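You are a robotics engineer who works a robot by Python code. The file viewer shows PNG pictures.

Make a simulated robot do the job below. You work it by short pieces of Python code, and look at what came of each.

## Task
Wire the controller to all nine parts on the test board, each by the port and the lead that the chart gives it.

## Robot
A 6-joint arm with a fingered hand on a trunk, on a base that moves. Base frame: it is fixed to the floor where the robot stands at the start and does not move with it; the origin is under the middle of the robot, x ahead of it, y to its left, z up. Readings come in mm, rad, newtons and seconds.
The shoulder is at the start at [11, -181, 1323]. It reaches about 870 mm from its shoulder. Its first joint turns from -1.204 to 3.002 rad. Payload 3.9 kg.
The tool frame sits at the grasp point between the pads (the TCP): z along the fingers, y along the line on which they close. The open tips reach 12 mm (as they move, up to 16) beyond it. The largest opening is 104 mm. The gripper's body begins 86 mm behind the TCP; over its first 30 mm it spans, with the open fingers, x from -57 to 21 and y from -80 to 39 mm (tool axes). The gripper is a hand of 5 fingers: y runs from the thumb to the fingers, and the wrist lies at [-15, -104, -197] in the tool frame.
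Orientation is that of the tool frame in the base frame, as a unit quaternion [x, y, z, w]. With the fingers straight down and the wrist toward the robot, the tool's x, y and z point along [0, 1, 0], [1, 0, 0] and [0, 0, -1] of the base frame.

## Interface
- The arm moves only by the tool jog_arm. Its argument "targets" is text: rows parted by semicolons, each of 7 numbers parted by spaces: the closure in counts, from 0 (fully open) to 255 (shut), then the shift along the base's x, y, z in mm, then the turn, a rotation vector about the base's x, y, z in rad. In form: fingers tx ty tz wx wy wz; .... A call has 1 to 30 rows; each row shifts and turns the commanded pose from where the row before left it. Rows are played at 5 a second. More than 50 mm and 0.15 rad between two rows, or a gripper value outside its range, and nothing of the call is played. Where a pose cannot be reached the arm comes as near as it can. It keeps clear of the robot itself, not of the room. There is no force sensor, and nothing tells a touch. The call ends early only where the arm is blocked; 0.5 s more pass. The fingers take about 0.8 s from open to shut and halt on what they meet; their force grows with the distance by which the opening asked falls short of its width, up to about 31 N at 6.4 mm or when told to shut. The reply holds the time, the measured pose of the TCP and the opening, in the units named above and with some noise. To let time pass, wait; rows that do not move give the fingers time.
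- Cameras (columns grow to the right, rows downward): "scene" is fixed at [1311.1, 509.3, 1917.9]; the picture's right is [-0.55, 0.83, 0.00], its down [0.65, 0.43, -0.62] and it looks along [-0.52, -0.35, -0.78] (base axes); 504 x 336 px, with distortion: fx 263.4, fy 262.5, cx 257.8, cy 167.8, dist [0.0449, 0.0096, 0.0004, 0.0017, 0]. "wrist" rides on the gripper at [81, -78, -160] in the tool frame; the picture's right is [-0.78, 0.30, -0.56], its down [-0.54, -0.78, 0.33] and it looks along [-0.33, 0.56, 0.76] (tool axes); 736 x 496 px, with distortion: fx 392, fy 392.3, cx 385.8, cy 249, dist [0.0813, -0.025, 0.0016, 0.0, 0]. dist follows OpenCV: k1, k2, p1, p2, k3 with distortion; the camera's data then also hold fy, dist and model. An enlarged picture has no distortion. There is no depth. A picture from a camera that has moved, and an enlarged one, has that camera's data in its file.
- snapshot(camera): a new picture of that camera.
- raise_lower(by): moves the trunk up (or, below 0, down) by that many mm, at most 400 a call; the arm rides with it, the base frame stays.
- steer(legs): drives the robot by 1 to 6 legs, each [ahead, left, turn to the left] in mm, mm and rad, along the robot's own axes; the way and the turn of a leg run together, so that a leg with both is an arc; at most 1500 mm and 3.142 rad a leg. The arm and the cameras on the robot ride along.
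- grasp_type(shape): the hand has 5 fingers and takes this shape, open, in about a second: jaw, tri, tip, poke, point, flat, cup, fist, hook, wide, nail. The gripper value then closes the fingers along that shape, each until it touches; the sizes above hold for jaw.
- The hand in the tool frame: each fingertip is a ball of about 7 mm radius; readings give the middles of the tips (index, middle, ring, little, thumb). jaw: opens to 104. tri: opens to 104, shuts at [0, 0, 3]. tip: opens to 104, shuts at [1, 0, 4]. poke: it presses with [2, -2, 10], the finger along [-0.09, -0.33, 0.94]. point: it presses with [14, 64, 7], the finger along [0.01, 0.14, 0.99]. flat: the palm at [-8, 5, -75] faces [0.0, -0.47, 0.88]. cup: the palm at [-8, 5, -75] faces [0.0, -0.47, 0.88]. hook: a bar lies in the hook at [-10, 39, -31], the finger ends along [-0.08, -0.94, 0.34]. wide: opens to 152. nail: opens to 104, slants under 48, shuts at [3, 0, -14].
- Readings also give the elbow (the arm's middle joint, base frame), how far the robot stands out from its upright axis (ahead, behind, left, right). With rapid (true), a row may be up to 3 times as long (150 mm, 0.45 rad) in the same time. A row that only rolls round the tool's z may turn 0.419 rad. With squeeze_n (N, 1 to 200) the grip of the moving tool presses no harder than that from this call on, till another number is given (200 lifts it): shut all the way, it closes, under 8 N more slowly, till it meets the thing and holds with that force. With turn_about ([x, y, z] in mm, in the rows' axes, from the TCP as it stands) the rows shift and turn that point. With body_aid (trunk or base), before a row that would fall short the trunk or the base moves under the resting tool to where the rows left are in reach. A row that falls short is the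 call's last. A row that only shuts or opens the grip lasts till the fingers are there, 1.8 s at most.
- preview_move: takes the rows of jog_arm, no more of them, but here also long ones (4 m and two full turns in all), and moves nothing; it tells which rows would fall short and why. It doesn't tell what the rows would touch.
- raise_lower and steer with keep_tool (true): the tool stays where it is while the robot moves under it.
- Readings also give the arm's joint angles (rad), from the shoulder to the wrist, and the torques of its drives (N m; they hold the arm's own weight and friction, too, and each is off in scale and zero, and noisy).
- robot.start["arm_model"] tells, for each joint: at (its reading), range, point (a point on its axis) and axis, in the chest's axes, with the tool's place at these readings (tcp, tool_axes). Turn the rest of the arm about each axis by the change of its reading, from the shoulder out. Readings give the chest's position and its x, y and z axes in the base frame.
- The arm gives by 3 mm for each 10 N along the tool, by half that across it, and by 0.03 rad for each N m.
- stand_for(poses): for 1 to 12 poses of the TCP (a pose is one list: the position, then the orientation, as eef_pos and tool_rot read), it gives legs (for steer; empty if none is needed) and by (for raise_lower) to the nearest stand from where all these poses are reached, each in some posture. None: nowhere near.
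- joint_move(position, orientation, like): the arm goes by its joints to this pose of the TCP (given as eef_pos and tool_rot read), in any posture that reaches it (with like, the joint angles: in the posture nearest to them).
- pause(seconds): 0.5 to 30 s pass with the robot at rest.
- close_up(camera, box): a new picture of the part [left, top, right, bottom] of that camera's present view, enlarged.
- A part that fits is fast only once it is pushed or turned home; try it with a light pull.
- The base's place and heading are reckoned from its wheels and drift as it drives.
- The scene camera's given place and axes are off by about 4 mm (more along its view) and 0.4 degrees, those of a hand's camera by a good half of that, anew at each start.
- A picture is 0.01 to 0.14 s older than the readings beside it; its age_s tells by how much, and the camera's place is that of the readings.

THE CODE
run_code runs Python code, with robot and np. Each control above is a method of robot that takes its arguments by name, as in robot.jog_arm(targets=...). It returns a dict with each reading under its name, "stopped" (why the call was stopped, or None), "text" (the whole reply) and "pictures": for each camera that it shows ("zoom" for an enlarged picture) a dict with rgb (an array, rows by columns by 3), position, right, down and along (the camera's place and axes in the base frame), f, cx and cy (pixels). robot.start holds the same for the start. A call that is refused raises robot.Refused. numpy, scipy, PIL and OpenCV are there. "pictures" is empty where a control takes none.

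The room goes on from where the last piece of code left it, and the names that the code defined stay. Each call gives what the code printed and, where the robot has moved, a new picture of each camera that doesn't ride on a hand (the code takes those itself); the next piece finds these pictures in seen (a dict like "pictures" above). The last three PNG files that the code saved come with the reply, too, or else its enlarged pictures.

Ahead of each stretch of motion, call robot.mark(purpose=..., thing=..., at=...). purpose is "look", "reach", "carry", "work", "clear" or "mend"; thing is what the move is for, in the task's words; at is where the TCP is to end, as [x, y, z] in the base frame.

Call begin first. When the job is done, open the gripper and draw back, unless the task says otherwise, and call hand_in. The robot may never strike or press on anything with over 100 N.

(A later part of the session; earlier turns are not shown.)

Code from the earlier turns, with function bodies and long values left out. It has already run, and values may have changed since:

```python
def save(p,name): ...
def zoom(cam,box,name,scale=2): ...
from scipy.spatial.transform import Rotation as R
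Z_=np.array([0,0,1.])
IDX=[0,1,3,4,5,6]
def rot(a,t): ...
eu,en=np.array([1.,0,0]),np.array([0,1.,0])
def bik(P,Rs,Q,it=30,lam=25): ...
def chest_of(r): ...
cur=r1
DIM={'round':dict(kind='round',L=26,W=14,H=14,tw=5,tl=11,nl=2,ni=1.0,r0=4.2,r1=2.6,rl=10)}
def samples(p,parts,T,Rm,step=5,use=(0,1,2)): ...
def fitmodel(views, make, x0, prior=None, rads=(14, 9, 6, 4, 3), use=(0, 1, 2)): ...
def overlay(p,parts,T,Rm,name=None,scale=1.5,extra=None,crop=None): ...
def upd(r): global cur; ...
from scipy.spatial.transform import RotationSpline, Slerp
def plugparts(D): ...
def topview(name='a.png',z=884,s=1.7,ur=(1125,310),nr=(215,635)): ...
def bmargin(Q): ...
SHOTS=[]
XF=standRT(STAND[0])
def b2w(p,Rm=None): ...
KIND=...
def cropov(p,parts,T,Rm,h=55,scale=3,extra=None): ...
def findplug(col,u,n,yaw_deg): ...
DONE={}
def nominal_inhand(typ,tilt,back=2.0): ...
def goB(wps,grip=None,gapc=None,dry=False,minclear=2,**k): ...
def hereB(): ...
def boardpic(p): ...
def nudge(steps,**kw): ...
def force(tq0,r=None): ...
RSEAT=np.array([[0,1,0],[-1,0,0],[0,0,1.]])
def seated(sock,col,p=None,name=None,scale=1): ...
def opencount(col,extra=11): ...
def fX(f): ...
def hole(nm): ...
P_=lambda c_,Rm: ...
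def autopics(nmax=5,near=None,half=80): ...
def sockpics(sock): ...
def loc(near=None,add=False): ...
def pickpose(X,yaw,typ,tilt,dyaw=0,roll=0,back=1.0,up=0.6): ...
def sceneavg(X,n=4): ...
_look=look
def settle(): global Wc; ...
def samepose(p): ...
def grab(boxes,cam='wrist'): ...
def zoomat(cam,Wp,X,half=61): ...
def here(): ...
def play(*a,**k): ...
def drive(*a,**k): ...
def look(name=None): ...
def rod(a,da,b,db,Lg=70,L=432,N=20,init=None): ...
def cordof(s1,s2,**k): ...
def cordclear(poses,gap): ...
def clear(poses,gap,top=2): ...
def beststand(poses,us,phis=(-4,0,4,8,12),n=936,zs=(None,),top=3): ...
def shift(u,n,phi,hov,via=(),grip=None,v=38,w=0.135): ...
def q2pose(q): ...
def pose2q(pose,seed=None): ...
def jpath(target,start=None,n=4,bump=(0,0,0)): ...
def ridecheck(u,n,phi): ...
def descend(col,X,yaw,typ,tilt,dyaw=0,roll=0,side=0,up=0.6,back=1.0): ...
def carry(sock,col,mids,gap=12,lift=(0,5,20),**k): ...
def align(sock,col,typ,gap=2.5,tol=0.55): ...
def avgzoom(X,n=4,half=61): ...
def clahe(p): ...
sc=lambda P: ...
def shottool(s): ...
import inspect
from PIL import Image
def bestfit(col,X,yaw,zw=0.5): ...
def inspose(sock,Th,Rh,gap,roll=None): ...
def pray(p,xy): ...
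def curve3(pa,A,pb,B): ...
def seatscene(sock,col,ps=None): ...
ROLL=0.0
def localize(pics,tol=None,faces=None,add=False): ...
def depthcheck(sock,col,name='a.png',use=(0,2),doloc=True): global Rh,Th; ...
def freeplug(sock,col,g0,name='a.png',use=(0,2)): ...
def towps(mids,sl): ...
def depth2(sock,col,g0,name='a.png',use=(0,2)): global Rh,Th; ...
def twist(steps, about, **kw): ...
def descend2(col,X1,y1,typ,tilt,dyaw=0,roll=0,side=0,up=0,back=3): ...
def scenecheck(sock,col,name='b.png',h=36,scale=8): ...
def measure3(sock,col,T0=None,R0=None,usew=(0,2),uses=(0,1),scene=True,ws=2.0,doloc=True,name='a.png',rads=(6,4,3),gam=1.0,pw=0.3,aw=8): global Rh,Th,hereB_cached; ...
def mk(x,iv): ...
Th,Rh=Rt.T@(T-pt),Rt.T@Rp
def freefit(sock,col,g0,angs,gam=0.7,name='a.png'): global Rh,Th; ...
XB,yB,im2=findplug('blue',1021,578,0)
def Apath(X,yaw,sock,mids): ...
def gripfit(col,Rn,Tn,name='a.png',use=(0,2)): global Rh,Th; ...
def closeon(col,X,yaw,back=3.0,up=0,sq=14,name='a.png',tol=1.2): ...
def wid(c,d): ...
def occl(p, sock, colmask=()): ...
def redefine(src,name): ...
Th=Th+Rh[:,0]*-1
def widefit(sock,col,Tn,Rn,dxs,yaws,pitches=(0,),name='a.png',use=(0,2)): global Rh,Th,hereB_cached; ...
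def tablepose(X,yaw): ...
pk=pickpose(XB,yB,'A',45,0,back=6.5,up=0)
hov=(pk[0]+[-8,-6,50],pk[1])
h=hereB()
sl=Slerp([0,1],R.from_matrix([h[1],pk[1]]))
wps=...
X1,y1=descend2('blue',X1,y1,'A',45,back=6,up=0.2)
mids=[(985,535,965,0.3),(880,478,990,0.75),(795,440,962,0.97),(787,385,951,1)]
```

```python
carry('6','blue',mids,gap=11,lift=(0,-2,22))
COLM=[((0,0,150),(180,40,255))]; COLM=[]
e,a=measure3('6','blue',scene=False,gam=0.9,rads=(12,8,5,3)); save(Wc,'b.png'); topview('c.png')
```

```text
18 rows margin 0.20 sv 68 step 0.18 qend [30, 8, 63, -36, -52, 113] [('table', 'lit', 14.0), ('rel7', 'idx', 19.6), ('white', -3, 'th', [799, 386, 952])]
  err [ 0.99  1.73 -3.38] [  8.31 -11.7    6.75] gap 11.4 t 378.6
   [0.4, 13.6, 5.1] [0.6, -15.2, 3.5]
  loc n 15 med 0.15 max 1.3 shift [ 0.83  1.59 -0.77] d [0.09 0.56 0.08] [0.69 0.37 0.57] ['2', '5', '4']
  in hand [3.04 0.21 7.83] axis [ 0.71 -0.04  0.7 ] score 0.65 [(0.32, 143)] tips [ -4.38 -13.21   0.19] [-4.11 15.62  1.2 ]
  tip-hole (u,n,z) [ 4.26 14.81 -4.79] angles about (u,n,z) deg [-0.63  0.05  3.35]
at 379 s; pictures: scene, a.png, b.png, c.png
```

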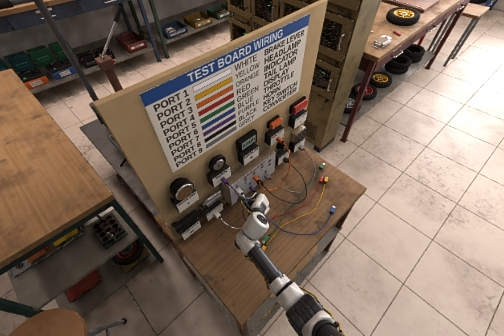

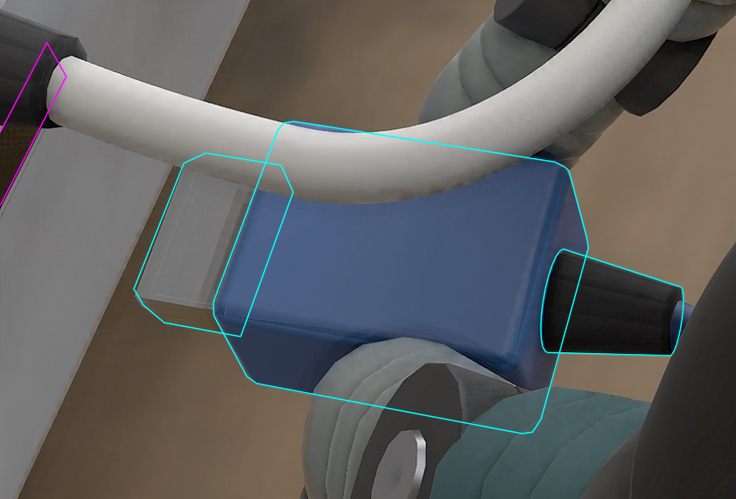

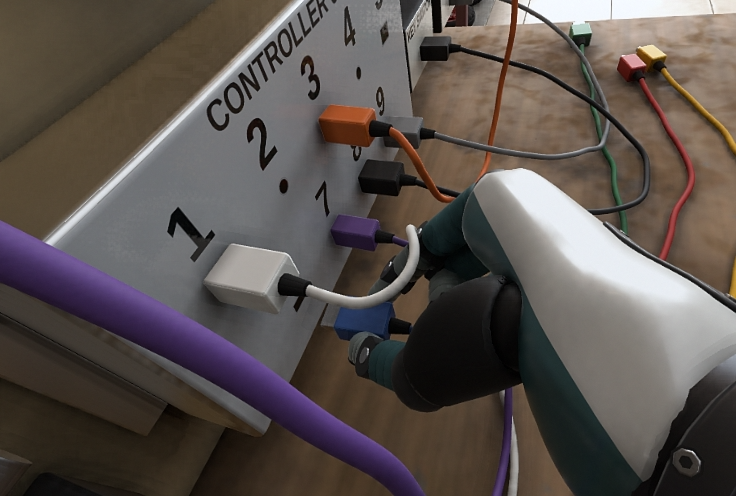

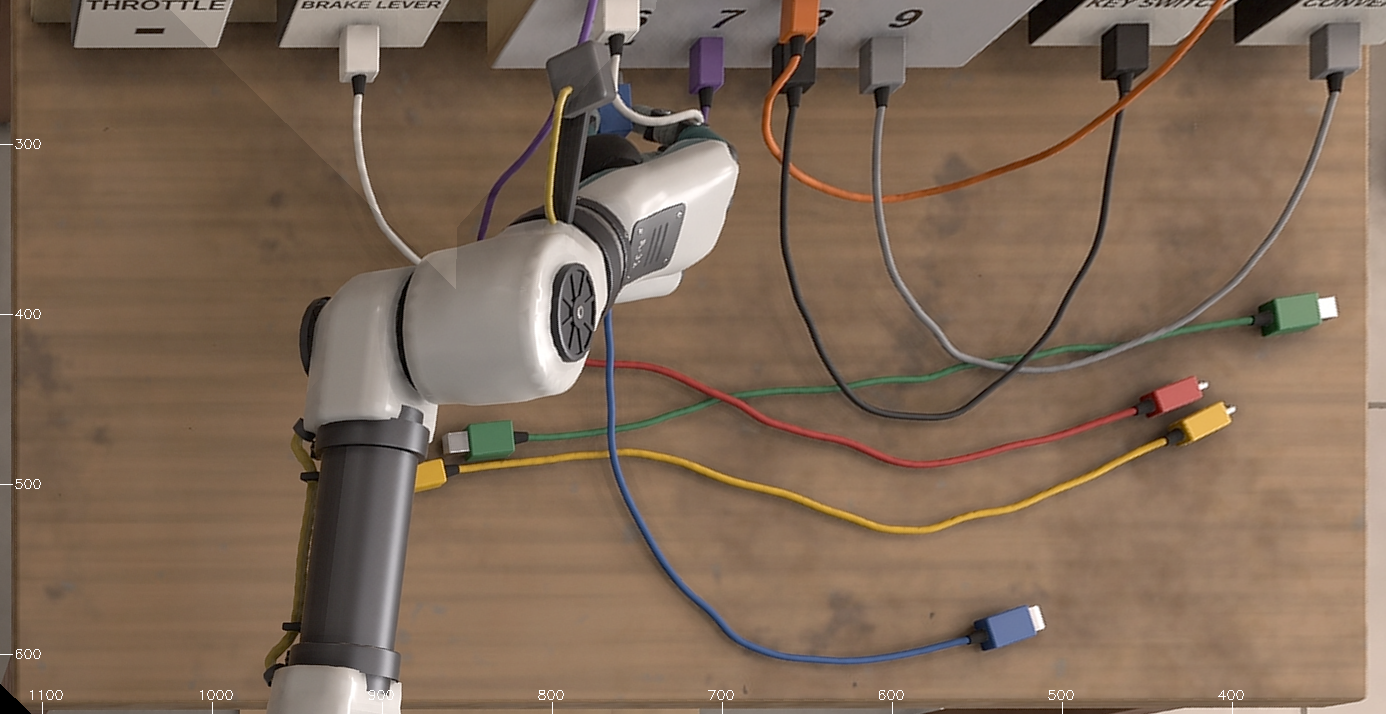

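```python
robot.mark(purpose='work',thing='blue lead into port 6',at=b2w(inspose('6',Th,Rh,0)[0]).tolist())
def insyaw(sock,col,gap,yaw=0,pitch=0):
    Rp=rot(Z_,np.radians(yaw))@rot(eu,np.radians(pitch))@rot(en,ROLL)@RSEAT; Rt=Rp@Rh.T; return hole(sock)+en*gap-Rp[:,0]*(13+DIM[KIND[col]]['tl'])-Rt@Th,Rt
goB([insyaw('6','blue',3.5,-1.5,-0.5)],v=8,gapc=16,minclear=0)
e,a=measure3('6','blue',scene=False,gam=0.9,rads=(10,7,5,3),aw=15,pw=0.6)
```

```text
4 rows margin 0.37 sv 72 step 0.04 qend [33, 7, 58, -40, -54, 118] [('rel7', 'idx', 18.2), ('plug7', 'idx', 18.9), ('white', -4, 'lit', [801, 372, 969])]
  err [-1.74  0.42 -0.21] [ 0.45  5.62 -1.44] gap 11.4 t 379.7
  loc n 23 med 0.20 max 14.3 shift [ 1.45 -1.02  0.27] d [ 1.44 -0.41  0.36] [-0.53 -0.21  0.07] ['2', '5', '4']
  in hand [2.96 0.27 7.92] axis [ 0.71 -0.05  0.7 ] score 0.62 [(0.36, 138)] tips [ -4.42 -13.14   0.2 ] [-4.07 15.68  1.46]
  tip-hole (u,n,z) [-0.31  2.72  0.04] angles about (u,n,z) deg [-0.64  0.79 -1.46]
at 380 s; pictures: scene, a.png
```

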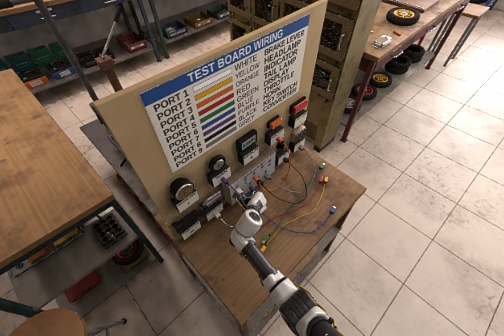

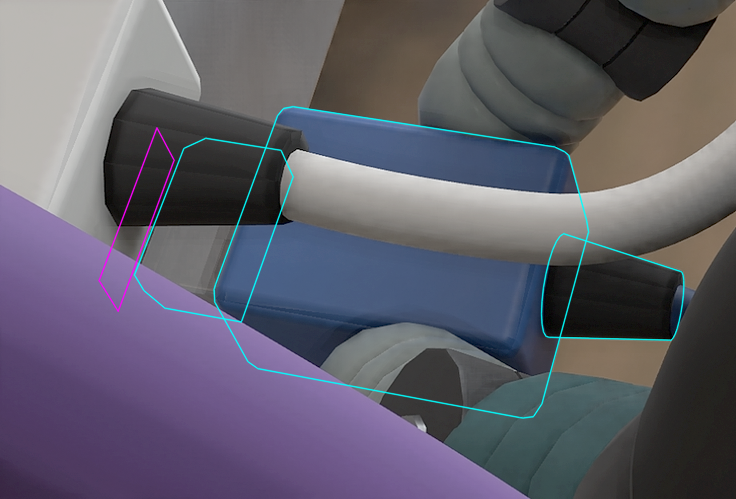

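```python
nudge([(0.3,-2,0),(0,-2,0)]); tq0=np.array(cur['joint torques'])
nudge([(0.5,-2.5,-0.15),(0.8,-2.5,-0.25),(0.7,-2.5,-0.2)])
COLM=[((120,50,20),(150,255,255))]
print(cur['fingertips'][0],cur['fingertips'][4]); look(); save(Wc,'b.png'); g,l=depth2('6','blue',5)
```

```text
[0.2, 14.6, 4.9] [-1.9, -13.0, 2.7]
  loc n 21 med 0.28 max 1.4 shift [-1.12  0.05  0.23] d [ 0.3  -0.35  0.61] [-0.33  0.39 -0.46] ['5', '4', '2']
<depth2222>:9: RuntimeWarning: Mean of empty slice.
  try: x,e,n=fitmodel([p],mk,np.r_[0,max(g,0),0,aa],lambda x:np.r_[x[0]*8,x[2]*8,x[3:6]*8],use=use,rads=(12,7,4,3)); o=samples(p,*mk(x,0),use=use); sc=edgesearch(p,o,1.5)[1].mean()-0.3*e-0.3*np.abs(x[3:]).max()
  gap 6.24 off [ 0. -0.] lean deg [0.15 0.15 0.33] rms 0.23 score 0.89 tips [ -3.16 -12.92   0.11] [-3.94 14.83 -0.19] F [ 2.04 -6.34 -0.51]
at 382 s; pictures: scene, b.png, a.png
```

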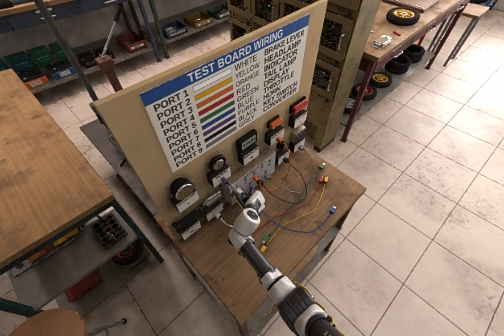

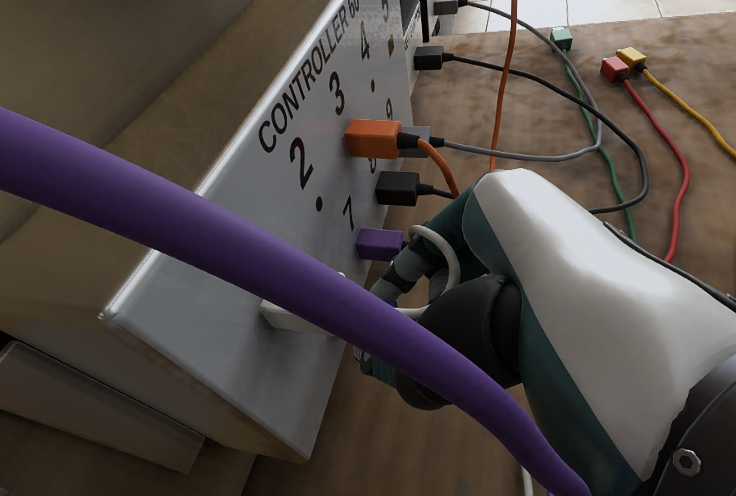

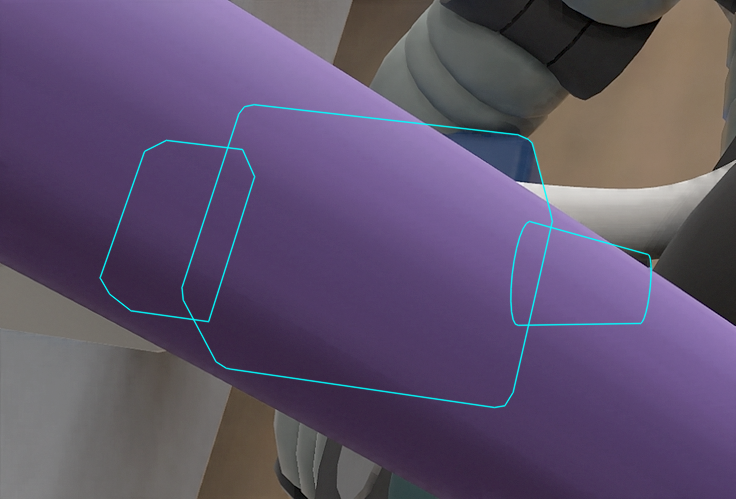

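```python
nudge([(0.9,-3.5,-0.2),(0.9,-3.5,-0.2)])
print(cur['fingertips'][0],cur['fingertips'][4]); look(); save(Wc,'b.png'); g,l=depth2('6','blue',3.5)
def tipsB(sock):
    pt,Rt=hereB(); print('  tips rel. hole',[(pt+Rt@np.array(cur['fingertips'][i])-hole(sock)).round(1) for i in (0,4)],'TCP',(pt-hole(sock)).round(1))
tipsB('6')
```

```text
[0.2, 14.6, 4.9] [-2.6, -12.0, 1.4]
  loc n 19 med 0.24 max 15.3 shift [-1.54  0.07 -0.75] d [-1.2  -0.27 -0.14] [0.27 0.03 1.28] ['5', '4', '2']

Python died in this piece (out of memory, or a crash in a library). The names are as they were before it; the robot is as its last call left it.
at 382 s; pictures: scene, b.png
```

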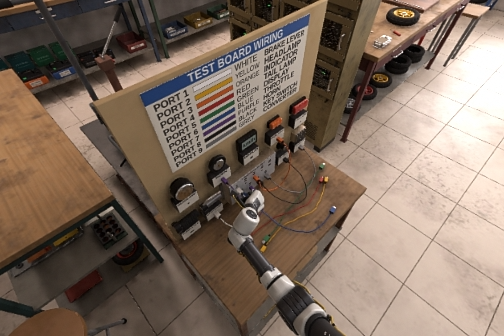

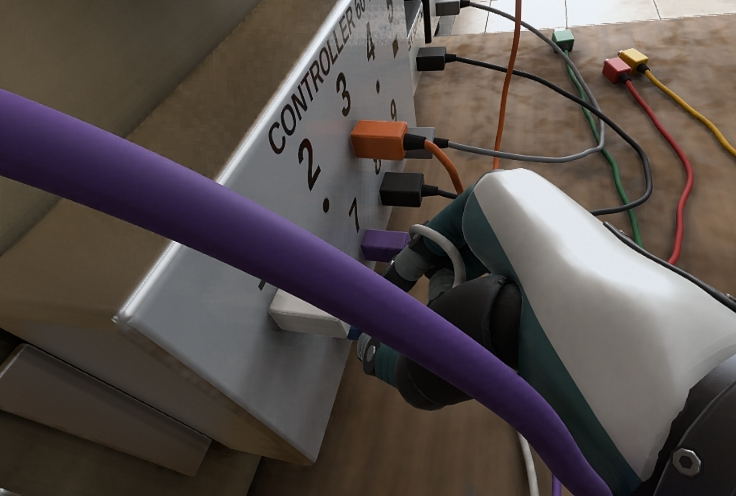

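```python
redefine(inspect.getsource(samples).replace("pr=[pproj(p,P@Rm.T+T) for P in parts]; out=[]","pr=[pproj(p,P@Rm.T+T) for P in parts]; out=[]\n    if max(np.abs(q).max() for q in pr)>5000: raise ValueError('diverged')"),'samples')
redefine(inspect.getsource(fitmodel).replace("o=samples(p,*make(x,iv),use=use); e,w","o=samples(p,*make(x,iv),use=use); assert len(o)>=4; e,w"),'fitmodel')
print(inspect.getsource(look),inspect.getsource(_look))
def tipsB(sock):
    pt,Rt=hereB(); print('  tips rel. hole',[(pt+Rt@np.array(cur['fingertips'][i])-hole(sock)).round(1) for i in (0,4)],'TCP',(pt-hole(sock)).round(1),'F',force(tq0)[0])
loc(hole('6')); print(cur['time_s'],cur['fingertips'][0],cur['fingertips'][4]); tipsB('6')
p=boardpic(avgzoom(hole('6')+en*14,3,half=60)); q=dict(p); q['rgb']=clahe(p); parts=plugparts(DIM['flat'])
Image.fromarray(np.hstack([q['rgb'],overlay(q,parts,hole('6')+en*13,RSEAT,scale=1)])).save('a.png'); zoom('scene',[218,175,258,205],'b.png',1.5)
```

```text
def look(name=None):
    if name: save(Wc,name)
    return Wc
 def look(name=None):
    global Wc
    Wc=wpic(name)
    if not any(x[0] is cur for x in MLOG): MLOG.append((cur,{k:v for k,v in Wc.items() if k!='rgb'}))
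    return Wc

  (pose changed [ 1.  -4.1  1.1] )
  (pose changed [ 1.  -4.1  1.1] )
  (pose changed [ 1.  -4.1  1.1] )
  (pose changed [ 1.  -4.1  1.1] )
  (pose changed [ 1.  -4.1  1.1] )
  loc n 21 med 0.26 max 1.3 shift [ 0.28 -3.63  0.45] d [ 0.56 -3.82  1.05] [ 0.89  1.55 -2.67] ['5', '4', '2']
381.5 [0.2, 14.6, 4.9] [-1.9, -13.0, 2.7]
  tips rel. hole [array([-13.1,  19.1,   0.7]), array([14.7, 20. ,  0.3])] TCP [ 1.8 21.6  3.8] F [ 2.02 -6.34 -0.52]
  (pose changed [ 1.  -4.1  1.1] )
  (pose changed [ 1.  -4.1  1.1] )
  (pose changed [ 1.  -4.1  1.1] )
at 382 s; pictures: a.png, b.png
```

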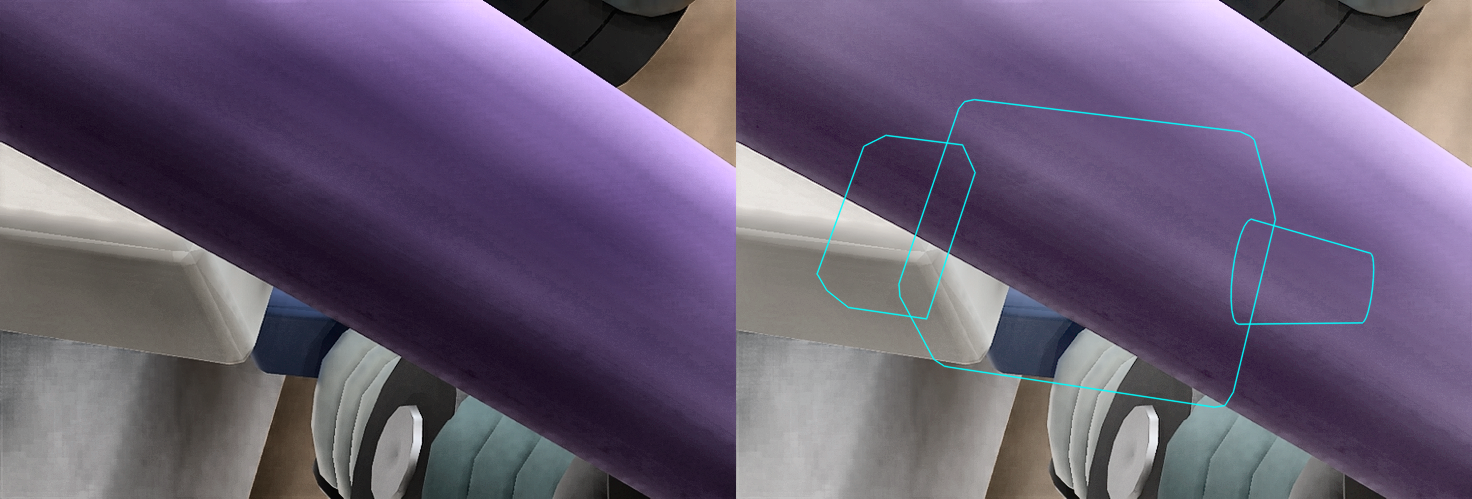

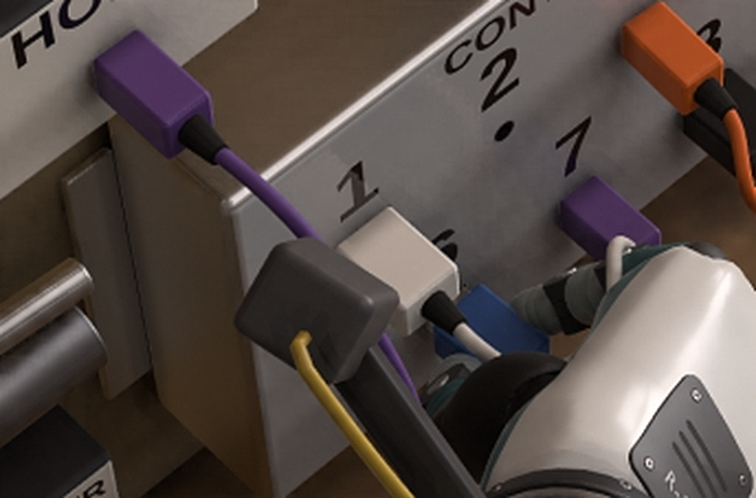

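```python
SHOTS.pop(); settle(); loc(hole('6')); print(cur['time_s'],cur['fingertips'][0],cur['fingertips'][4]); tipsB('6')
ps=sceneavg(hole('6')+en*14,3); parts=plugparts(DIM['flat']); Image.fromarray(np.hstack([cropov(ps,parts,hole('6')+en*(13+g),RSEAT,h=32,scale=7) for g in (0,4.5)])).save('a.png')
```

```text
  loc n 18 med 0.19 max 15.6 shift [-1.77  3.73 -1.22] d [-1.15 -0.25 -0.17] [0.18 0.14 1.25] ['5', '4', '2']
381.5 [0.2, 14.6, 4.9] [-1.9, -13.0, 2.7]
  tips rel. hole [array([-13.2,  19.1,   0.6]), array([14.5, 20. ,  0.2])] TCP [ 1.7 21.6  3.7] F [ 2.05 -6.33 -0.52]
at 382 s; pictures: a.png
```

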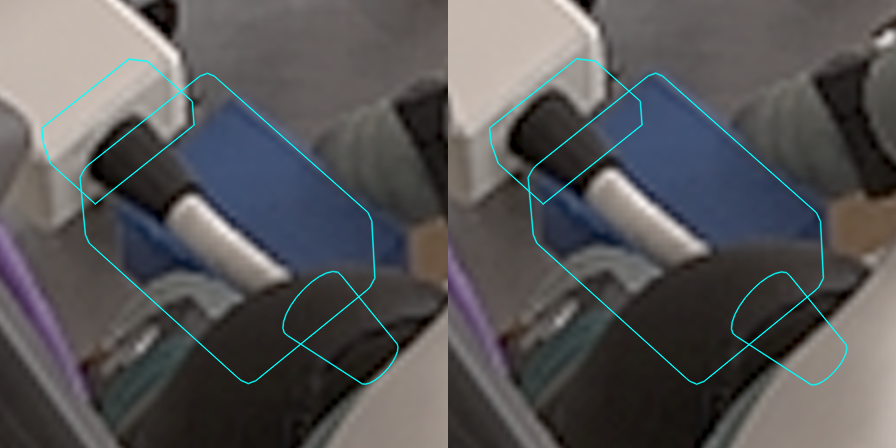

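```python
r=robot.snapshot(camera='wrist'); print([k for k in r if k!='pictures'])
if 'joint torques' in r: upd(r); tipsB('6')
```

```text
['stopped', 'text', 'taken']
at 382 s; pictures: none, as the robot has not moved
```

```python
nudge([(1.1,-3,-0.1),(0.7,-3.5,-0.1)])
loc(hole('6')); print(cur['fingertips'][0],cur['fingertips'][4]); tipsB('6')
ps=sceneavg(hole('6')+en*14,3); Image.fromarray(np.hstack([cropov(ps,parts,hole('6')+en*(13+g),RSEAT,h=32,scale=7) for g in (0,2)])).save('a.png')
p=boardpic(avgzoom(hole('6')+en*14,2,half=60)); q=dict(p); q['rgb']=clahe(p); overlay(q,parts,hole('6')+en*13,RSEAT,scale=1,name='b.png')
```

```text
loc n 19 med 0.35 max 16.7 shift [1.44 0.02 0.9 ] d [ 0.28 -0.23  0.75] [1.69 0.41 1.24] ['5', '4']
[0.6, 13.6, 4.2] [-2.9, -8.8, 2.4]
  tips rel. hole [array([-9.4, 10.1,  1. ]), array([13.2, 12.1, -0.6])] TCP [ 4.4 12.5  3.3] F [  3.33 -11.49  -2.11]
at 383 s; pictures: scene, a.png, b.png
```

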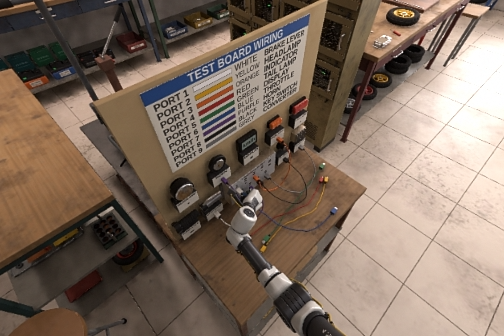

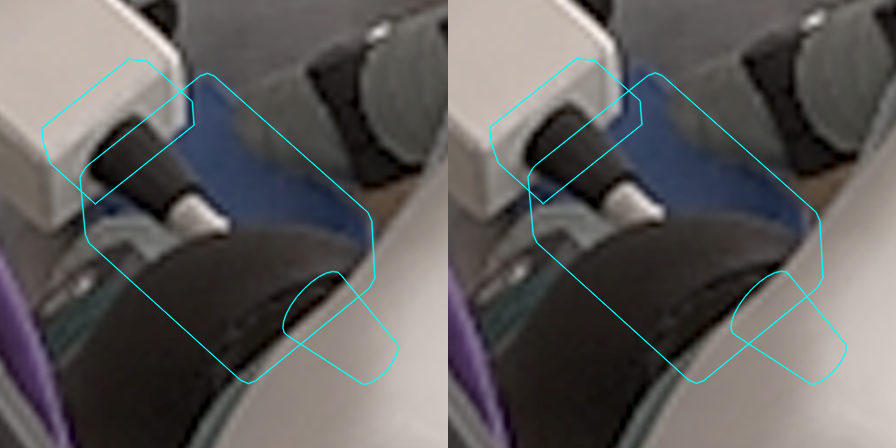

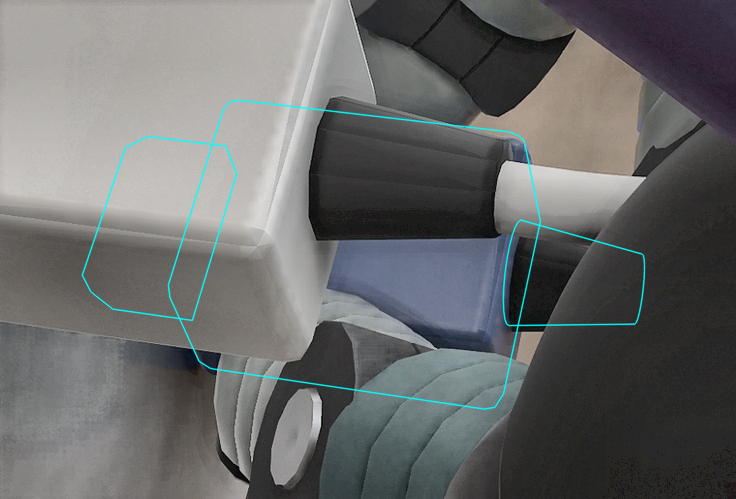

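```python
nudge([(-0.9,-2,0)])
COLM=[]; g,l=depth2('6','blue',0,name='c.png')
nudge([(-2.2,7,0)])
DONE['6']='blue'; p0,R0_=hereB(); robot.mark(purpose='clear',thing='blue lead',at=b2w(p0+[0,120,60]).tolist())
play([[opencount('blue',9),0,0,0,0,0,0]],force=True)
goB([(p0+[0,18,12],R0_),(p0+[0,60,34],R0_),(p0+[-5,125,55],R0_)],minclear=-8)
loc(hole('6')); seated('6','blue',name='a.png'); Image.fromarray(np.hstack([seatscene(s,DONE[s]) for s in ('6','1','horn','7')])).save('c.png'); save(Wc,'b.png')
```

```text
loc n 15 med 0.36 max 16.4 shift [ 0.05 -0.26 -0.05] d [ 0.32 -0.48  0.69] [-0.25  0.49  1.95] ['5', '4']
  gap -1.13 off [-0.01  0.  ] lean deg [ 0.22 -0.87  3.58] rms 0.22 score 0.06 tips [ 1.77 -9.01  1.03] [ 1.21 13.64 -0.9 ] F [  2.04 -12.39  -1.3 ]
6 rows margin 0.36 sv 65 step 0.19 qend [16, 11, 94, -31, -72, 107] [('plug6', 'idx', -0.1), ('rel6', 'idx', 5.4), ('white', -8, 'lit', [803, 364, 977]), ('purple', 3, 'palm', [874, 357, 1028])]
  err [ 0.94 -0.72 -0.35] [-0.36 -1.92  1.21] gap 26.9 t 387.2
  loc n 36 med 0.18 max 5.9 shift [-0.14  0.24 -0.03] d [-0.02 -0.15  0.46] [-0.66  0.93  0.05] ['4', '2', '5']
  seated? 6 blue offset [0.29 0.13 0.02] deg [-0.19 -0.43 -0.04] rms 0.30 n 148
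  scene seat 6 blue gap 0.0 score 35
  scene seat 1 white gap 0.5 score 40
  scene seat horn purple gap 0.3 score 32
  scene seat 7 purple gap 0.2 score 28
at 387 s; pictures: scene, a.png, c.png, b.png
```

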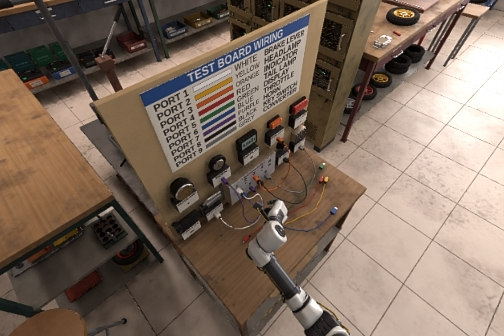

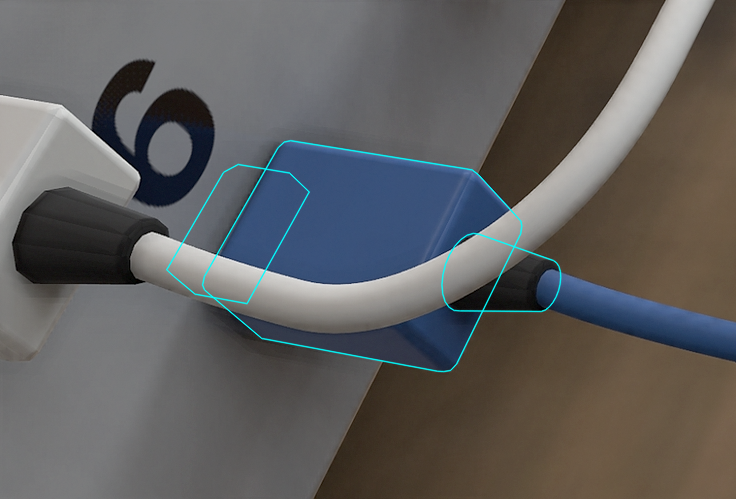

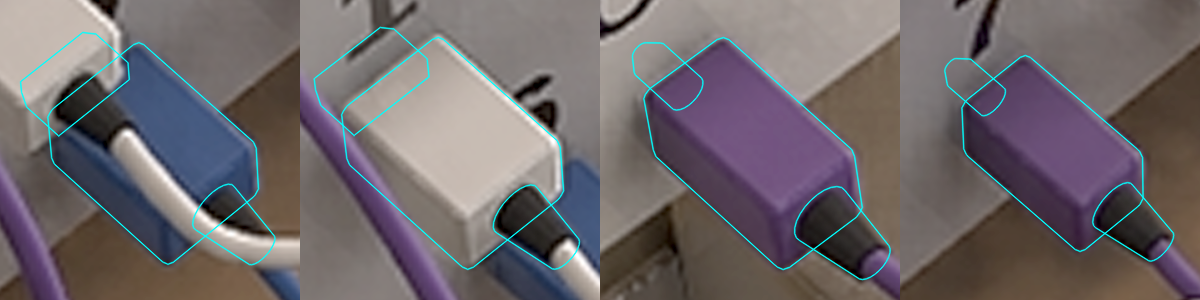

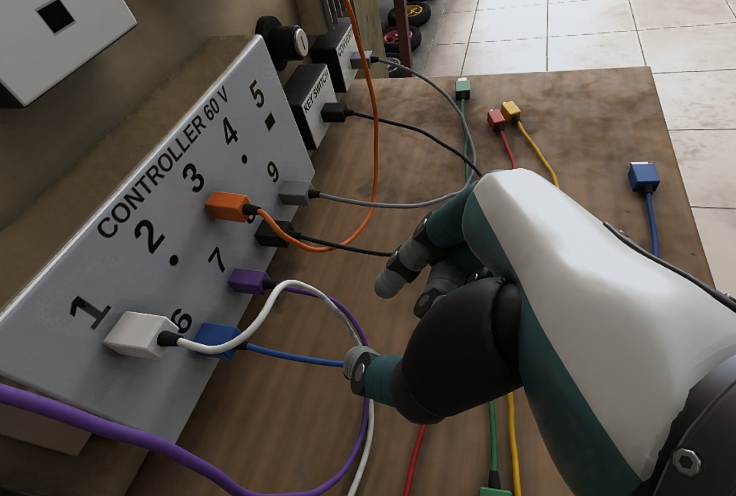

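```python
XB,yB,im=findplug('blue',535,583,197); Image.fromarray(im).save('a.png')
pk=pickpose(XB,yB,'B',49,0,back=3,up=0); Tb,Rb=nominal_inhand('B',49,3); ip=inspose('throttle',Tb,Rb,0); sl=Slerp([0,1],R.from_matrix([pk[1],ip[1]]))
print(clear([ip],16,4)); Pp=[(pk[0]+[0,0,40],pk[1]),pk]; Pi=[(ip[0]+[-20,110,30],ip[1]),ip]
for u in range(900,1401,50): print(beststand(Pp,[u],phis=(-8,-4,0,4,8,12,16,20),n=950,top=1),beststand(Pi,[u],phis=(-8,-4,0,4,8,12,16,20),n=950,top=1),beststand(Pp+towps([(700,560,1050,0.5),(950,500,1050,0.9)],sl)+Pi,[u],phis=(-8,-4,0,4,8,12,16,20),n=950,top=1))
```

```text
blue [536.06 589.85] yaw 184.5 rms 0.21
[('throttle', 'idx', 9.0), ('throttle^', 'lit', 16.4), ('board', 'idx', 51.2), ('brake', 'th', 51.3)]
[(900, 12, 1323, 0.24, 79)] [(900, 20, 1323, -0.23, 85)] [(900, 20, 1323, -0.75, 30)]
[(950, 4, 1323, 0.29, 76)] [(950, 20, 1323, -0.12, 89)] [(950, 12, 1323, -0.66, 18)]
[(1000, 0, 1323, 0.4, 75)] [(1000, 20, 1323, 0.02, 84)] [(1000, 4, 1323, -0.54, 9)]
[(1050, -8, 1323, 0.36, 72)] [(1050, 20, 1323, 0.2, 78)] [(1050, -4, 1323, -0.4, 22)]
[(1100, -8, 1323, 0.5, 69)] [(1100, 16, 1323, 0.31, 76)] [(1100, -8, 1323, -0.18, 20)]
[(1150, -8, 1323, 0.62, 63)] [(1150, 8, 1323, 0.34, 79)] [(1150, -8, 1323, -1.0, 4)]
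[(1200, -8, 1323, 0.72, 55)] [(1200, 0, 1323, 0.32, 84)] [(1200, -8, 1323, -1.0, 1)]
[(1250, -8, 1323, 0.79, 47)] [(1250, 0, 1323, 0.44, 79)] [(1250, -8, 1323, -1.0, 0)]
[(1300, -8, 1323, 0.89, 39)] [(1300, 4, 1323, 0.62, 72)] [(1300, -8, 1323, -1.0, 3)]
[(1350, -8, 1323, 0.68, 27)] [(1350, 4, 1323, 0.72, 63)] [(1350, -8, 1323, -1.0, 0)]
[(1400, -8, 1323, -1.0, 10)] [(1400, 8, 1323, 0.8, 52)] [(1400, 4, 1323, -1.0, 2)]
at 387 s; pictures: a.png
```

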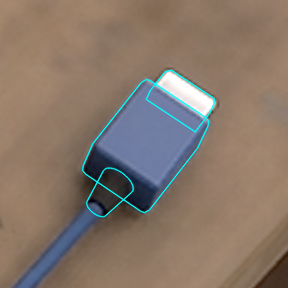

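```python
def pathq(poses,q0,n=8):
    c,Cm=chest_of(cur); q=np.array(q0)[None]; M=9; SV=999; step=0
    for a,b in zip(poses[:-1],poses[1:]):
        s_=Slerp([0,1],R.from_matrix([a[1],b[1]]))
        for s in np.arange(1,n+1)/n:
            p,Rm=b2w(a[0]+(b[0]-a[0])*s,s_(s).as_matrix()); qn,ok,sv=bik((Cm.T@(p-c))[None],(Cm.T@Rm)[None],q,14); M=min(M,bmargin(qn)[0] if ok[0] else -1); SV=min(SV,sv[0]); step+=np.abs(qn-q).max(); q=qn
    return round(M,2),round(SV),round(step,2),np.degrees(q[0,IDX]).round()
qp=pose2q(pk)[0]; qi=pose2q(ip)[0]; print(np.degrees(cur['joint angles'])[IDX],np.degrees(qp[IDX]),np.degrees(qi[IDX]))
for s in np.linspace(0,1,6): p,Rm=q2pose(qp+(qi-qp)*s); print(p.round(),(R.from_matrix(Rm)*R.from_matrix(pk[1]).inv()).as_rotvec().round(2))
res_=[]
for z1 in (930,970,1010):
  for f1 in (0,0.15,0.3):
    for z2 in (990,1040,1090):
      for f2 in (0.3,0.5,0.7):
        mids=[(650,580,z1,f1),(820,550,z2,f2),(990,470,z2-20,min(1,f2+0.4)),(1040,370,955,1)]; r=pathq([pk]+towps(mids,sl)+[ip],qp,4); res_.append((min(r[0]*300,r[1]),mids,r))
res_.sort(key=lambda r:-r[0])
for r in res_[:8]: print(r[1],r[2])
print([r for r in res_ if r[1][1][2]==1090][:2]); print([r for r in res_ if r[1][1][2]==1040][:2])
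Image.new('RGB',(8,8)).save('t.png')
```

```text
[ 16.39  10.43  95.11 -30.88 -72.02 106.4 ] [-13.53  49.21  79.09  -9.03 -28.    11.41] [  37.2     2.62   68.37   46.64  -66.45 -114.76]
[541. 589. 892.] [0. 0. 0.]
[576. 564. 853.] [ 0.13 -0.04  0.05]
[650. 512. 821.] [ 0.24 -0.13  0.24]
[757. 434. 817.] [ 0.28 -0.18  0.58]
[892. 349. 857.] [ 0.21 -0.15  1.02]
[1045.  280.  947.] [0.   0.   1.49]
[(650, 580, 930, 0), (820, 550, 990, 0.5), (990, 470, 970, 0.9), (1040, 370, 955, 1)] (np.float64(0.28), 28, np.float64(3.12), array([  37.,    3.,   68.,   47.,  -66., -115.]))
[(650, 580, 930, 0), (820, 550, 1040, 0.3), (990, 470, 1020, 0.7), (1040, 370, 955, 1)] (np.float64(0.09), 39, np.float64(3.1), array([  37.,    3.,   68.,   47.,  -66., -115.]))
[(650, 580, 930, 0.15), (820, 550, 1040, 0.3), (990, 470, 1020, 0.7), (1040, 370, 955, 1)] (np.float64(0.09), 28, np.float64(3.23), array([  37.,    3.,   68.,   47.,  -66., -115.]))
[(650, 580, 970, 0), (820, 550, 1040, 0.3), (990, 470, 1020, 0.7), (1040, 370, 955, 1)] (np.float64(0.09), 34, np.float64(3.24), array([  37.,    3.,   68.,   47.,  -66., -115.]))
[(650, 580, 970, 0), (820, 550, 990, 0.5), (990, 470, 970, 0.9), (1040, 370, 955, 1)] (np.float64(0.28), 23, np.float64(3.33), array([  37.,    3.,   68.,   47.,  -66., -115.]))
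[(650, 580, 930, 0.15), (820, 550, 990, 0.5), (990, 470, 970, 0.9), (1040, 370, 955, 1)] (np.float64(0.28), 22, np.float64(3.24), array([  37.,    3.,   68.,   47.,  -66., -115.]))
[(650, 580, 930, 0), (820, 550, 1090, 0.3), (990, 470, 1070, 0.7), (1040, 370, 955, 1)] (np.float64(0.09), 21, np.float64(3.28), array([  37.,    3.,   68.,   47.,  -66., -115.]))
[(650, 580, 930, 0), (820, 550, 990, 0.3), (990, 470, 970, 0.7), (1040, 370, 955, 1)] (np.float64(0.06), 51, np.float64(3.02), array([  37.,    3.,   68.,   47.,  -66., -115.]))
[(21, [(650, 580, 930, 0), (820, 550, 1090, 0.3), (990, 470, 1070, 0.7), (1040, 370, 955, 1)], (np.float64(0.09), 21, np.float64(3.28), array([  37.,    3.,   68.,   47.,  -66., -115.]))), (15, [(650, 580, 970, 0), (820, 550, 1090, 0.3), (990, 470, 1070, 0.7), (1040, 370, 955, 1)], (np.float64(0.09), 15, np.float64(3.43), array([  37.,    3.,   68.,   47.,  -66., -115.])))]
[(np.float64(27.0), [(650, 580, 930, 0), (820, 550, 1040, 0.3), (990, 470, 1020, 0.7), (1040, 370, 955, 1)], (np.float64(0.09), 39, np.float64(3.1), array([  37.,    3.,   68.,   47.,  -66., -115.]))), (np.float64(27.0), [(650, 580, 930, 0.15), (820, 550, 1040, 0.3), (990, 470, 1020, 0.7), (1040, 370, 955, 1)], (np.float64(0.09), 28, np.float64(3.23), array([  37.,    3.,   68.,   47.,  -66., -115.])))]
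at 387 s; pictures: t.png
```

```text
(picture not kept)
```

```python
from scipy.optimize import differential_evolution
def batchpath(Ps,Rs,q0):
    # Ps [N,K,3] board, Rs [N,K,3,3]; returns margin, sv, joint travel per path
    c,Cm=chest_of(cur); N,K=Ps.shape[:2]; Q=np.tile(q0,(N,1)); M=np.full(N,9.); SV=np.full(N,999.); TR=np.zeros(N); Rw,tw=XF
    for k in range(K):
        p=(Ps[:,k]-tw)@Rw; Rm=Rw.T@Rs[:,k]; Qn,ok,sv=bik((p-c)@Cm,Cm.T@Rm,Q,10); M=np.minimum(M,np.where(ok,bmargin(Qn),-1)); SV=np.minimum(SV,sv); TR+=np.abs(Qn-Q).max(1); Q=Qn
    return M,SV,TR,Q
def optpath(A,B,boxes,q0,n=4,iters=14,N=120,tiltr=0.25,seed=0,cap=55,wm=200):
    # boxes: per waypoint ((u0,u1),(n0,n1),(z0,z1),(f0,f1))
    rng=np.random.default_rng(seed); lo=np.array([[b[0] for b in bx]+[-tiltr]*2 for bx in boxes],float).ravel(); hi=np.array([[b[1] for b in bx]+[tiltr]*2 for bx in boxes],float).ravel(); mu=(lo+hi)/2; sd=(hi-lo)/2.5; best=None
    RA=R.from_matrix(A[1]); dv=(R.from_matrix(B[1])*RA.inv()).as_rotvec(); W=len(boxes)
    def build(X):
        X=X.reshape(len(X),W,6); P=np.concatenate([np.tile(A[0],(len(X),1,1)),X[...,:3],np.tile(B[0],(len(X),1,1))],1); V=np.concatenate([np.zeros((len(X),1,3)),X[...,3:],np.tile([1.,0,0],(len(X),1,1))],1); return P,V
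    def rots(V): return (R.from_rotvec(np.c_[V[:,1:],np.zeros(len(V))])*R.from_rotvec(V[:,:1]*dv)*RA).as_matrix()
    for it in range(iters):
        X=np.clip(mu+sd*rng.standard_normal((N,len(mu))),lo,hi); P,V=build(X); s=np.arange(1,n+1)/n
        Pd=np.concatenate([P[:,k:k+1]+(P[:,k+1:k+2]-P[:,k:k+1])*s[None,:,None] for k in range(W+1)],1); Vd=np.concatenate([V[:,k:k+1]+(V[:,k+1:k+2]-V[:,k:k+1])*s[None,:,None] for k in range(W+1)],1)
        M,SV,TR,Q=batchpath(Pd,rots(Vd.reshape(-1,3)).reshape(N,-1,3,3),q0); L=np.linalg.norm(np.diff(P,axis=1),axis=2).sum(1)
        sc=np.minimum(np.minimum(M*wm,SV),cap)-3*TR-0.02*L-10*np.abs(V[...,1:]).sum((1,2)); i=np.argsort(-sc)[:N//7]; mu=X[i].mean(0); sd=0.8*X[i].std(0)+0.2*sd
        if best is None or sc[i[0]]>best[0]: best=(sc[i[0]],P[i[0]],V[i[0]],M[i[0]],SV[i[0]],TR[i[0]])
    _,P,V,M,SV,TR=best; print('  margin %.2f sv %d travel %.1f'%(M,SV,TR),np.c_[P,V][1:-1].round(2).tolist()); Rm=rots(V); return [(P[k],Rm[k]) for k in range(1,W+2)]
A_=(pk[0]+[5,0,25],pk[1]); B_=(ip[0]+[0,75,8],ip[1])
w=optpath(A_,B_,[((620,720),(480,600),(930,1050),(0,0.5)),((780,860),(470,600),(1030,1120),(0.1,0.8)),((940,1010),(420,560),(1000,1100),(0.4,1))],qp)
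h=hereB(); w0=optpath(h,(pk[0]+[0,0,40],pk[1]),[((680,790),(430,560),(960,1060),(0.05,0.6)),((560,680),(480,600),(935,1020),(0.4,1))],np.array(cur['joint angles']),tiltr=0.4)
Image.new('RGB',(8,8)).save('t.png')
```

```text
margin 0.28 sv 56 travel 2.2 [[671.03, 499.7, 964.6, 0.05, 0.0, 0.0], [806.64, 473.09, 1032.58, 0.32, 0.0, -0.01], [958.08, 420.0, 1005.13, 0.81, -0.0, -0.0]]
  margin 0.42 sv 43 travel 1.6 [[733.51, 454.67, 993.99, 0.23, -0.0, -0.0], [639.53, 520.34, 962.13, 0.65, 0.0, 0.0]]
at 387 s; pictures: t.png
```

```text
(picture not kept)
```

```python
for zz in (1090,1130,1170):
    w=optpath(A_,B_,[((620,740),(440,600),(950,1120),(0,0.6)),((780,850),(440,600),(zz,zz+60),(0.1,0.9)),((930,990),(430,560),(zz-30,zz+60),(0.3,1)),((1010,1050),(380,460),(1000,1080),(0.6,1))],qp,tiltr=0.35,iters=16)
    if zz==1130: w1130=w
    if zz==1090: w1090=w
Image.new('RGB',(8,8)).save('t.png')
```

```text
margin 0.28 sv 59 travel 2.3 [[705.16, 469.45, 1026.64, 0.04, 0.01, 0.0], [817.47, 447.99, 1091.33, 0.36, -0.0, -0.01], [948.77, 434.21, 1067.49, 0.71, 0.01, -0.0], [1012.33, 386.29, 1004.68, 0.94, 0.0, -0.0]]
  margin 0.28 sv 57 travel 2.3 [[709.26, 480.89, 1020.8, 0.06, 0.0, -0.0], [812.13, 440.0, 1132.73, 0.36, 0.01, 0.01], [951.23, 432.43, 1101.62, 0.7, -0.0, -0.01], [1014.49, 399.58, 1021.38, 0.89, -0.0, 0.01]]
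  margin 0.28 sv 57 travel 2.4 [[712.05, 463.97, 1045.58, 0.01, 0.01, 0.0], [811.85, 443.6, 1171.0, 0.3, -0.0, -0.01], [935.75, 431.27, 1144.54, 0.65, 0.02, -0.0], [1012.8, 407.44, 1026.99, 0.9, 0.0, -0.01]]
at 387 s; pictures: t.png
```

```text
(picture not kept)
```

```python
wHigh=w
robot.mark(purpose='reach',thing='blue lead, other plug',at=b2w(pk[0]).tolist())
goB(w0[:2]+[(pk[0]+[12,-8,45],pk[1]),(pk[0]+[0,0,19],pk[1])],grip=opencount('blue'))
loc(hole('key')); X1,y1=bestfit('blue',XB,yB,zw=2)
assert np.linalg.norm(X1-XB)<7
X1,y1=descend2('blue',X1,y1,'B',49,back=3,up=0.2)
```

```text
22 rows margin 0.38 sv 46 step 0.09 qend [-16, 53, 83, -7, -30, 14] [('table', 'idx', 27.1), ('rel1', 'th', 91.3)]
  err [ 1.07 -0.7   0.87] [-1.62 -1.75 -0.49] gap 27.4 t 392.4
  loc n 21 med 0.22 max 1.0 shift [-1.96  0.73  1.88] d [-0.07  0.43 -0.18] [-0.6  -0.16 -2.28] ['tail']
  plug [536.2  589.26 887.54] yaw 184.0 rms 0.25
  tips in plug frame [-1.11 21.97 23.01] [ -1.28 -21.94  23.44]
4 rows margin 0.82 sv 46 step 0.03 qend [-13, 48, 79, -10, -29, 11] [('table', 'idx', 7.5), ('rel9', 'idx', 243.2)]
  err [-0.72 -0.    0.46] [-2.91 -4.01  5.6 ] gap 27.4 t 393.7
  plug [535.93 590.1  888.09] yaw 184.2 rms 0.17
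  tips in plug frame [-1.68 24.03  0.86] [ -1.96 -19.87   1.19]
at 394 s; pictures: scene, b.png
```

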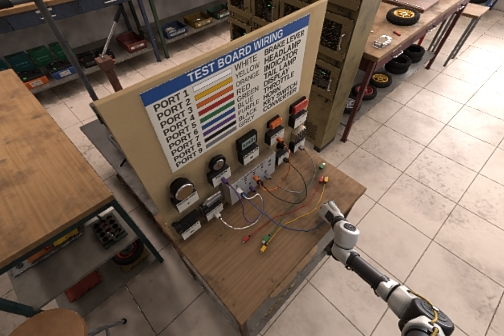

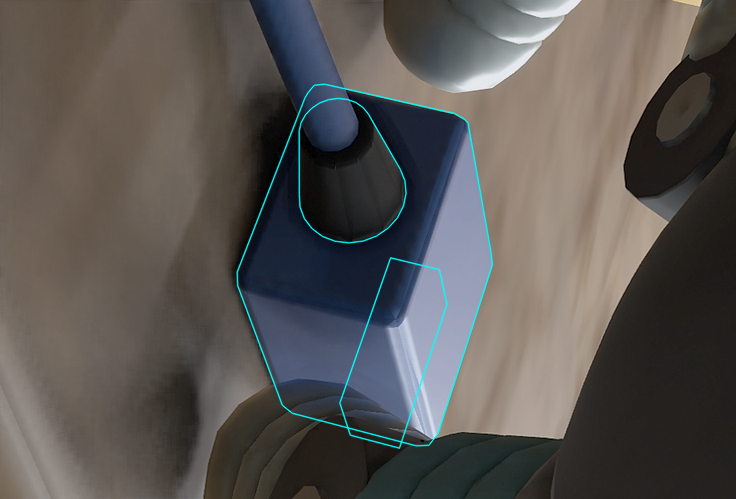

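```python
closeon('blue',X1,y1,back=3,up=0.2,sq=14,name='c.png')
p0,R0_=hereB(); ip=inspose('throttle',Th,Rh,9+8)
wps=[(p0+[4,-3,22],R0_),(np.array([615,540,965.]),R0_)]+wHigh[:4]+[(ip[0]+[0,45,6],ip[1]),ip]
goB(wps,gapc=16,v=40,w=0.12,dry=True)
```

```text
[0.0, 14.7, 4.6] [-1.1, -16.6, 3.3] 13.9
  in hand [-1.3   0.34  6.75] dev deg [-0.   -0.04 -0.19] rms 0.22 score 0.83 tips [-2.55 14.34  0.5 ] [ -2.65 -16.97   2.05]
25 rows margin 0.28 sv 44 step 0.19 qend [33, 3, 74, 46, -68, -113] [('table', 'idx', 14.1), ('throttle', 'th', 27.1)]
every row is in reach
at 395 s; pictures: scene, c.png
```

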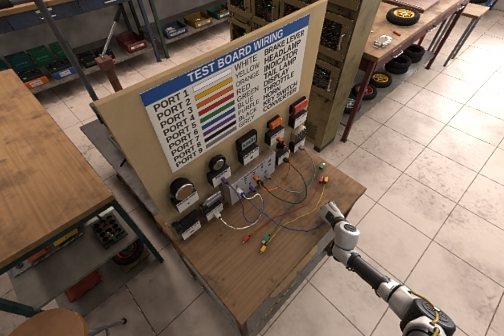

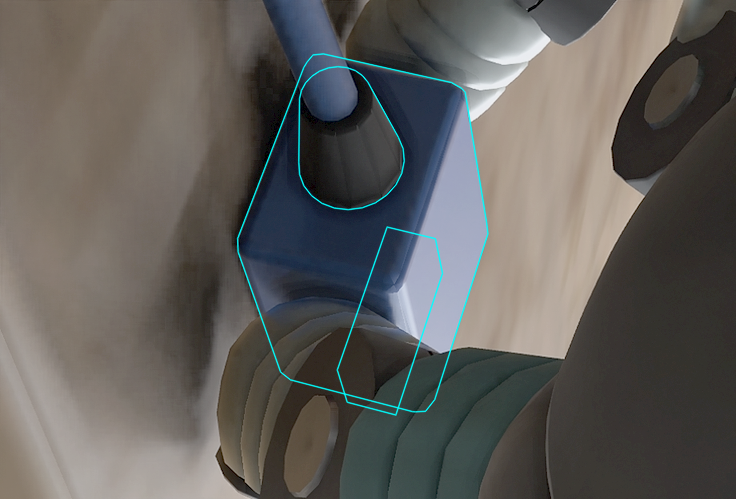

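```python
robot.mark(purpose='carry',thing='blue lead to throttle',at=b2w(inspose('throttle',Th,Rh,0)[0]).tolist())
goB(wps,gapc=16,v=40,w=0.12); print(cur['fingertips'][0],cur['fingertips'][4])
look(); save(Wc,'c.png'); topview('b.png')
e,a=measure3('throttle','blue',scene=False,gam=0.8,rads=(14,9,6,4,3))
```

```text
25 rows margin 0.28 sv 44 step 0.19 qend [33, 3, 74, 46, -68, -113] [('table', 'idx', 14.1), ('throttle', 'th', 27.1)]
  err [ 0.54 -0.42 -0.1 ] [-2.21  2.28 -3.19] gap 14.0 t 400.8
[-0.2, 12.8, 4.5] [-0.3, -14.8, 3.2]
no faces in view
  in hand [-1.91  0.88  8.04] axis [-0.69 -0.03  0.73] score 0.81 [(0.36, 109)] tips [-4.08 11.76  1.61] [ -4.19 -15.87   1.58]
  tip-hole (u,n,z) [0.47 6.23 0.44] angles about (u,n,z) deg [-2.34  1.91 -1.54]
at 401 s; pictures: scene, c.png, b.png, a.png
```

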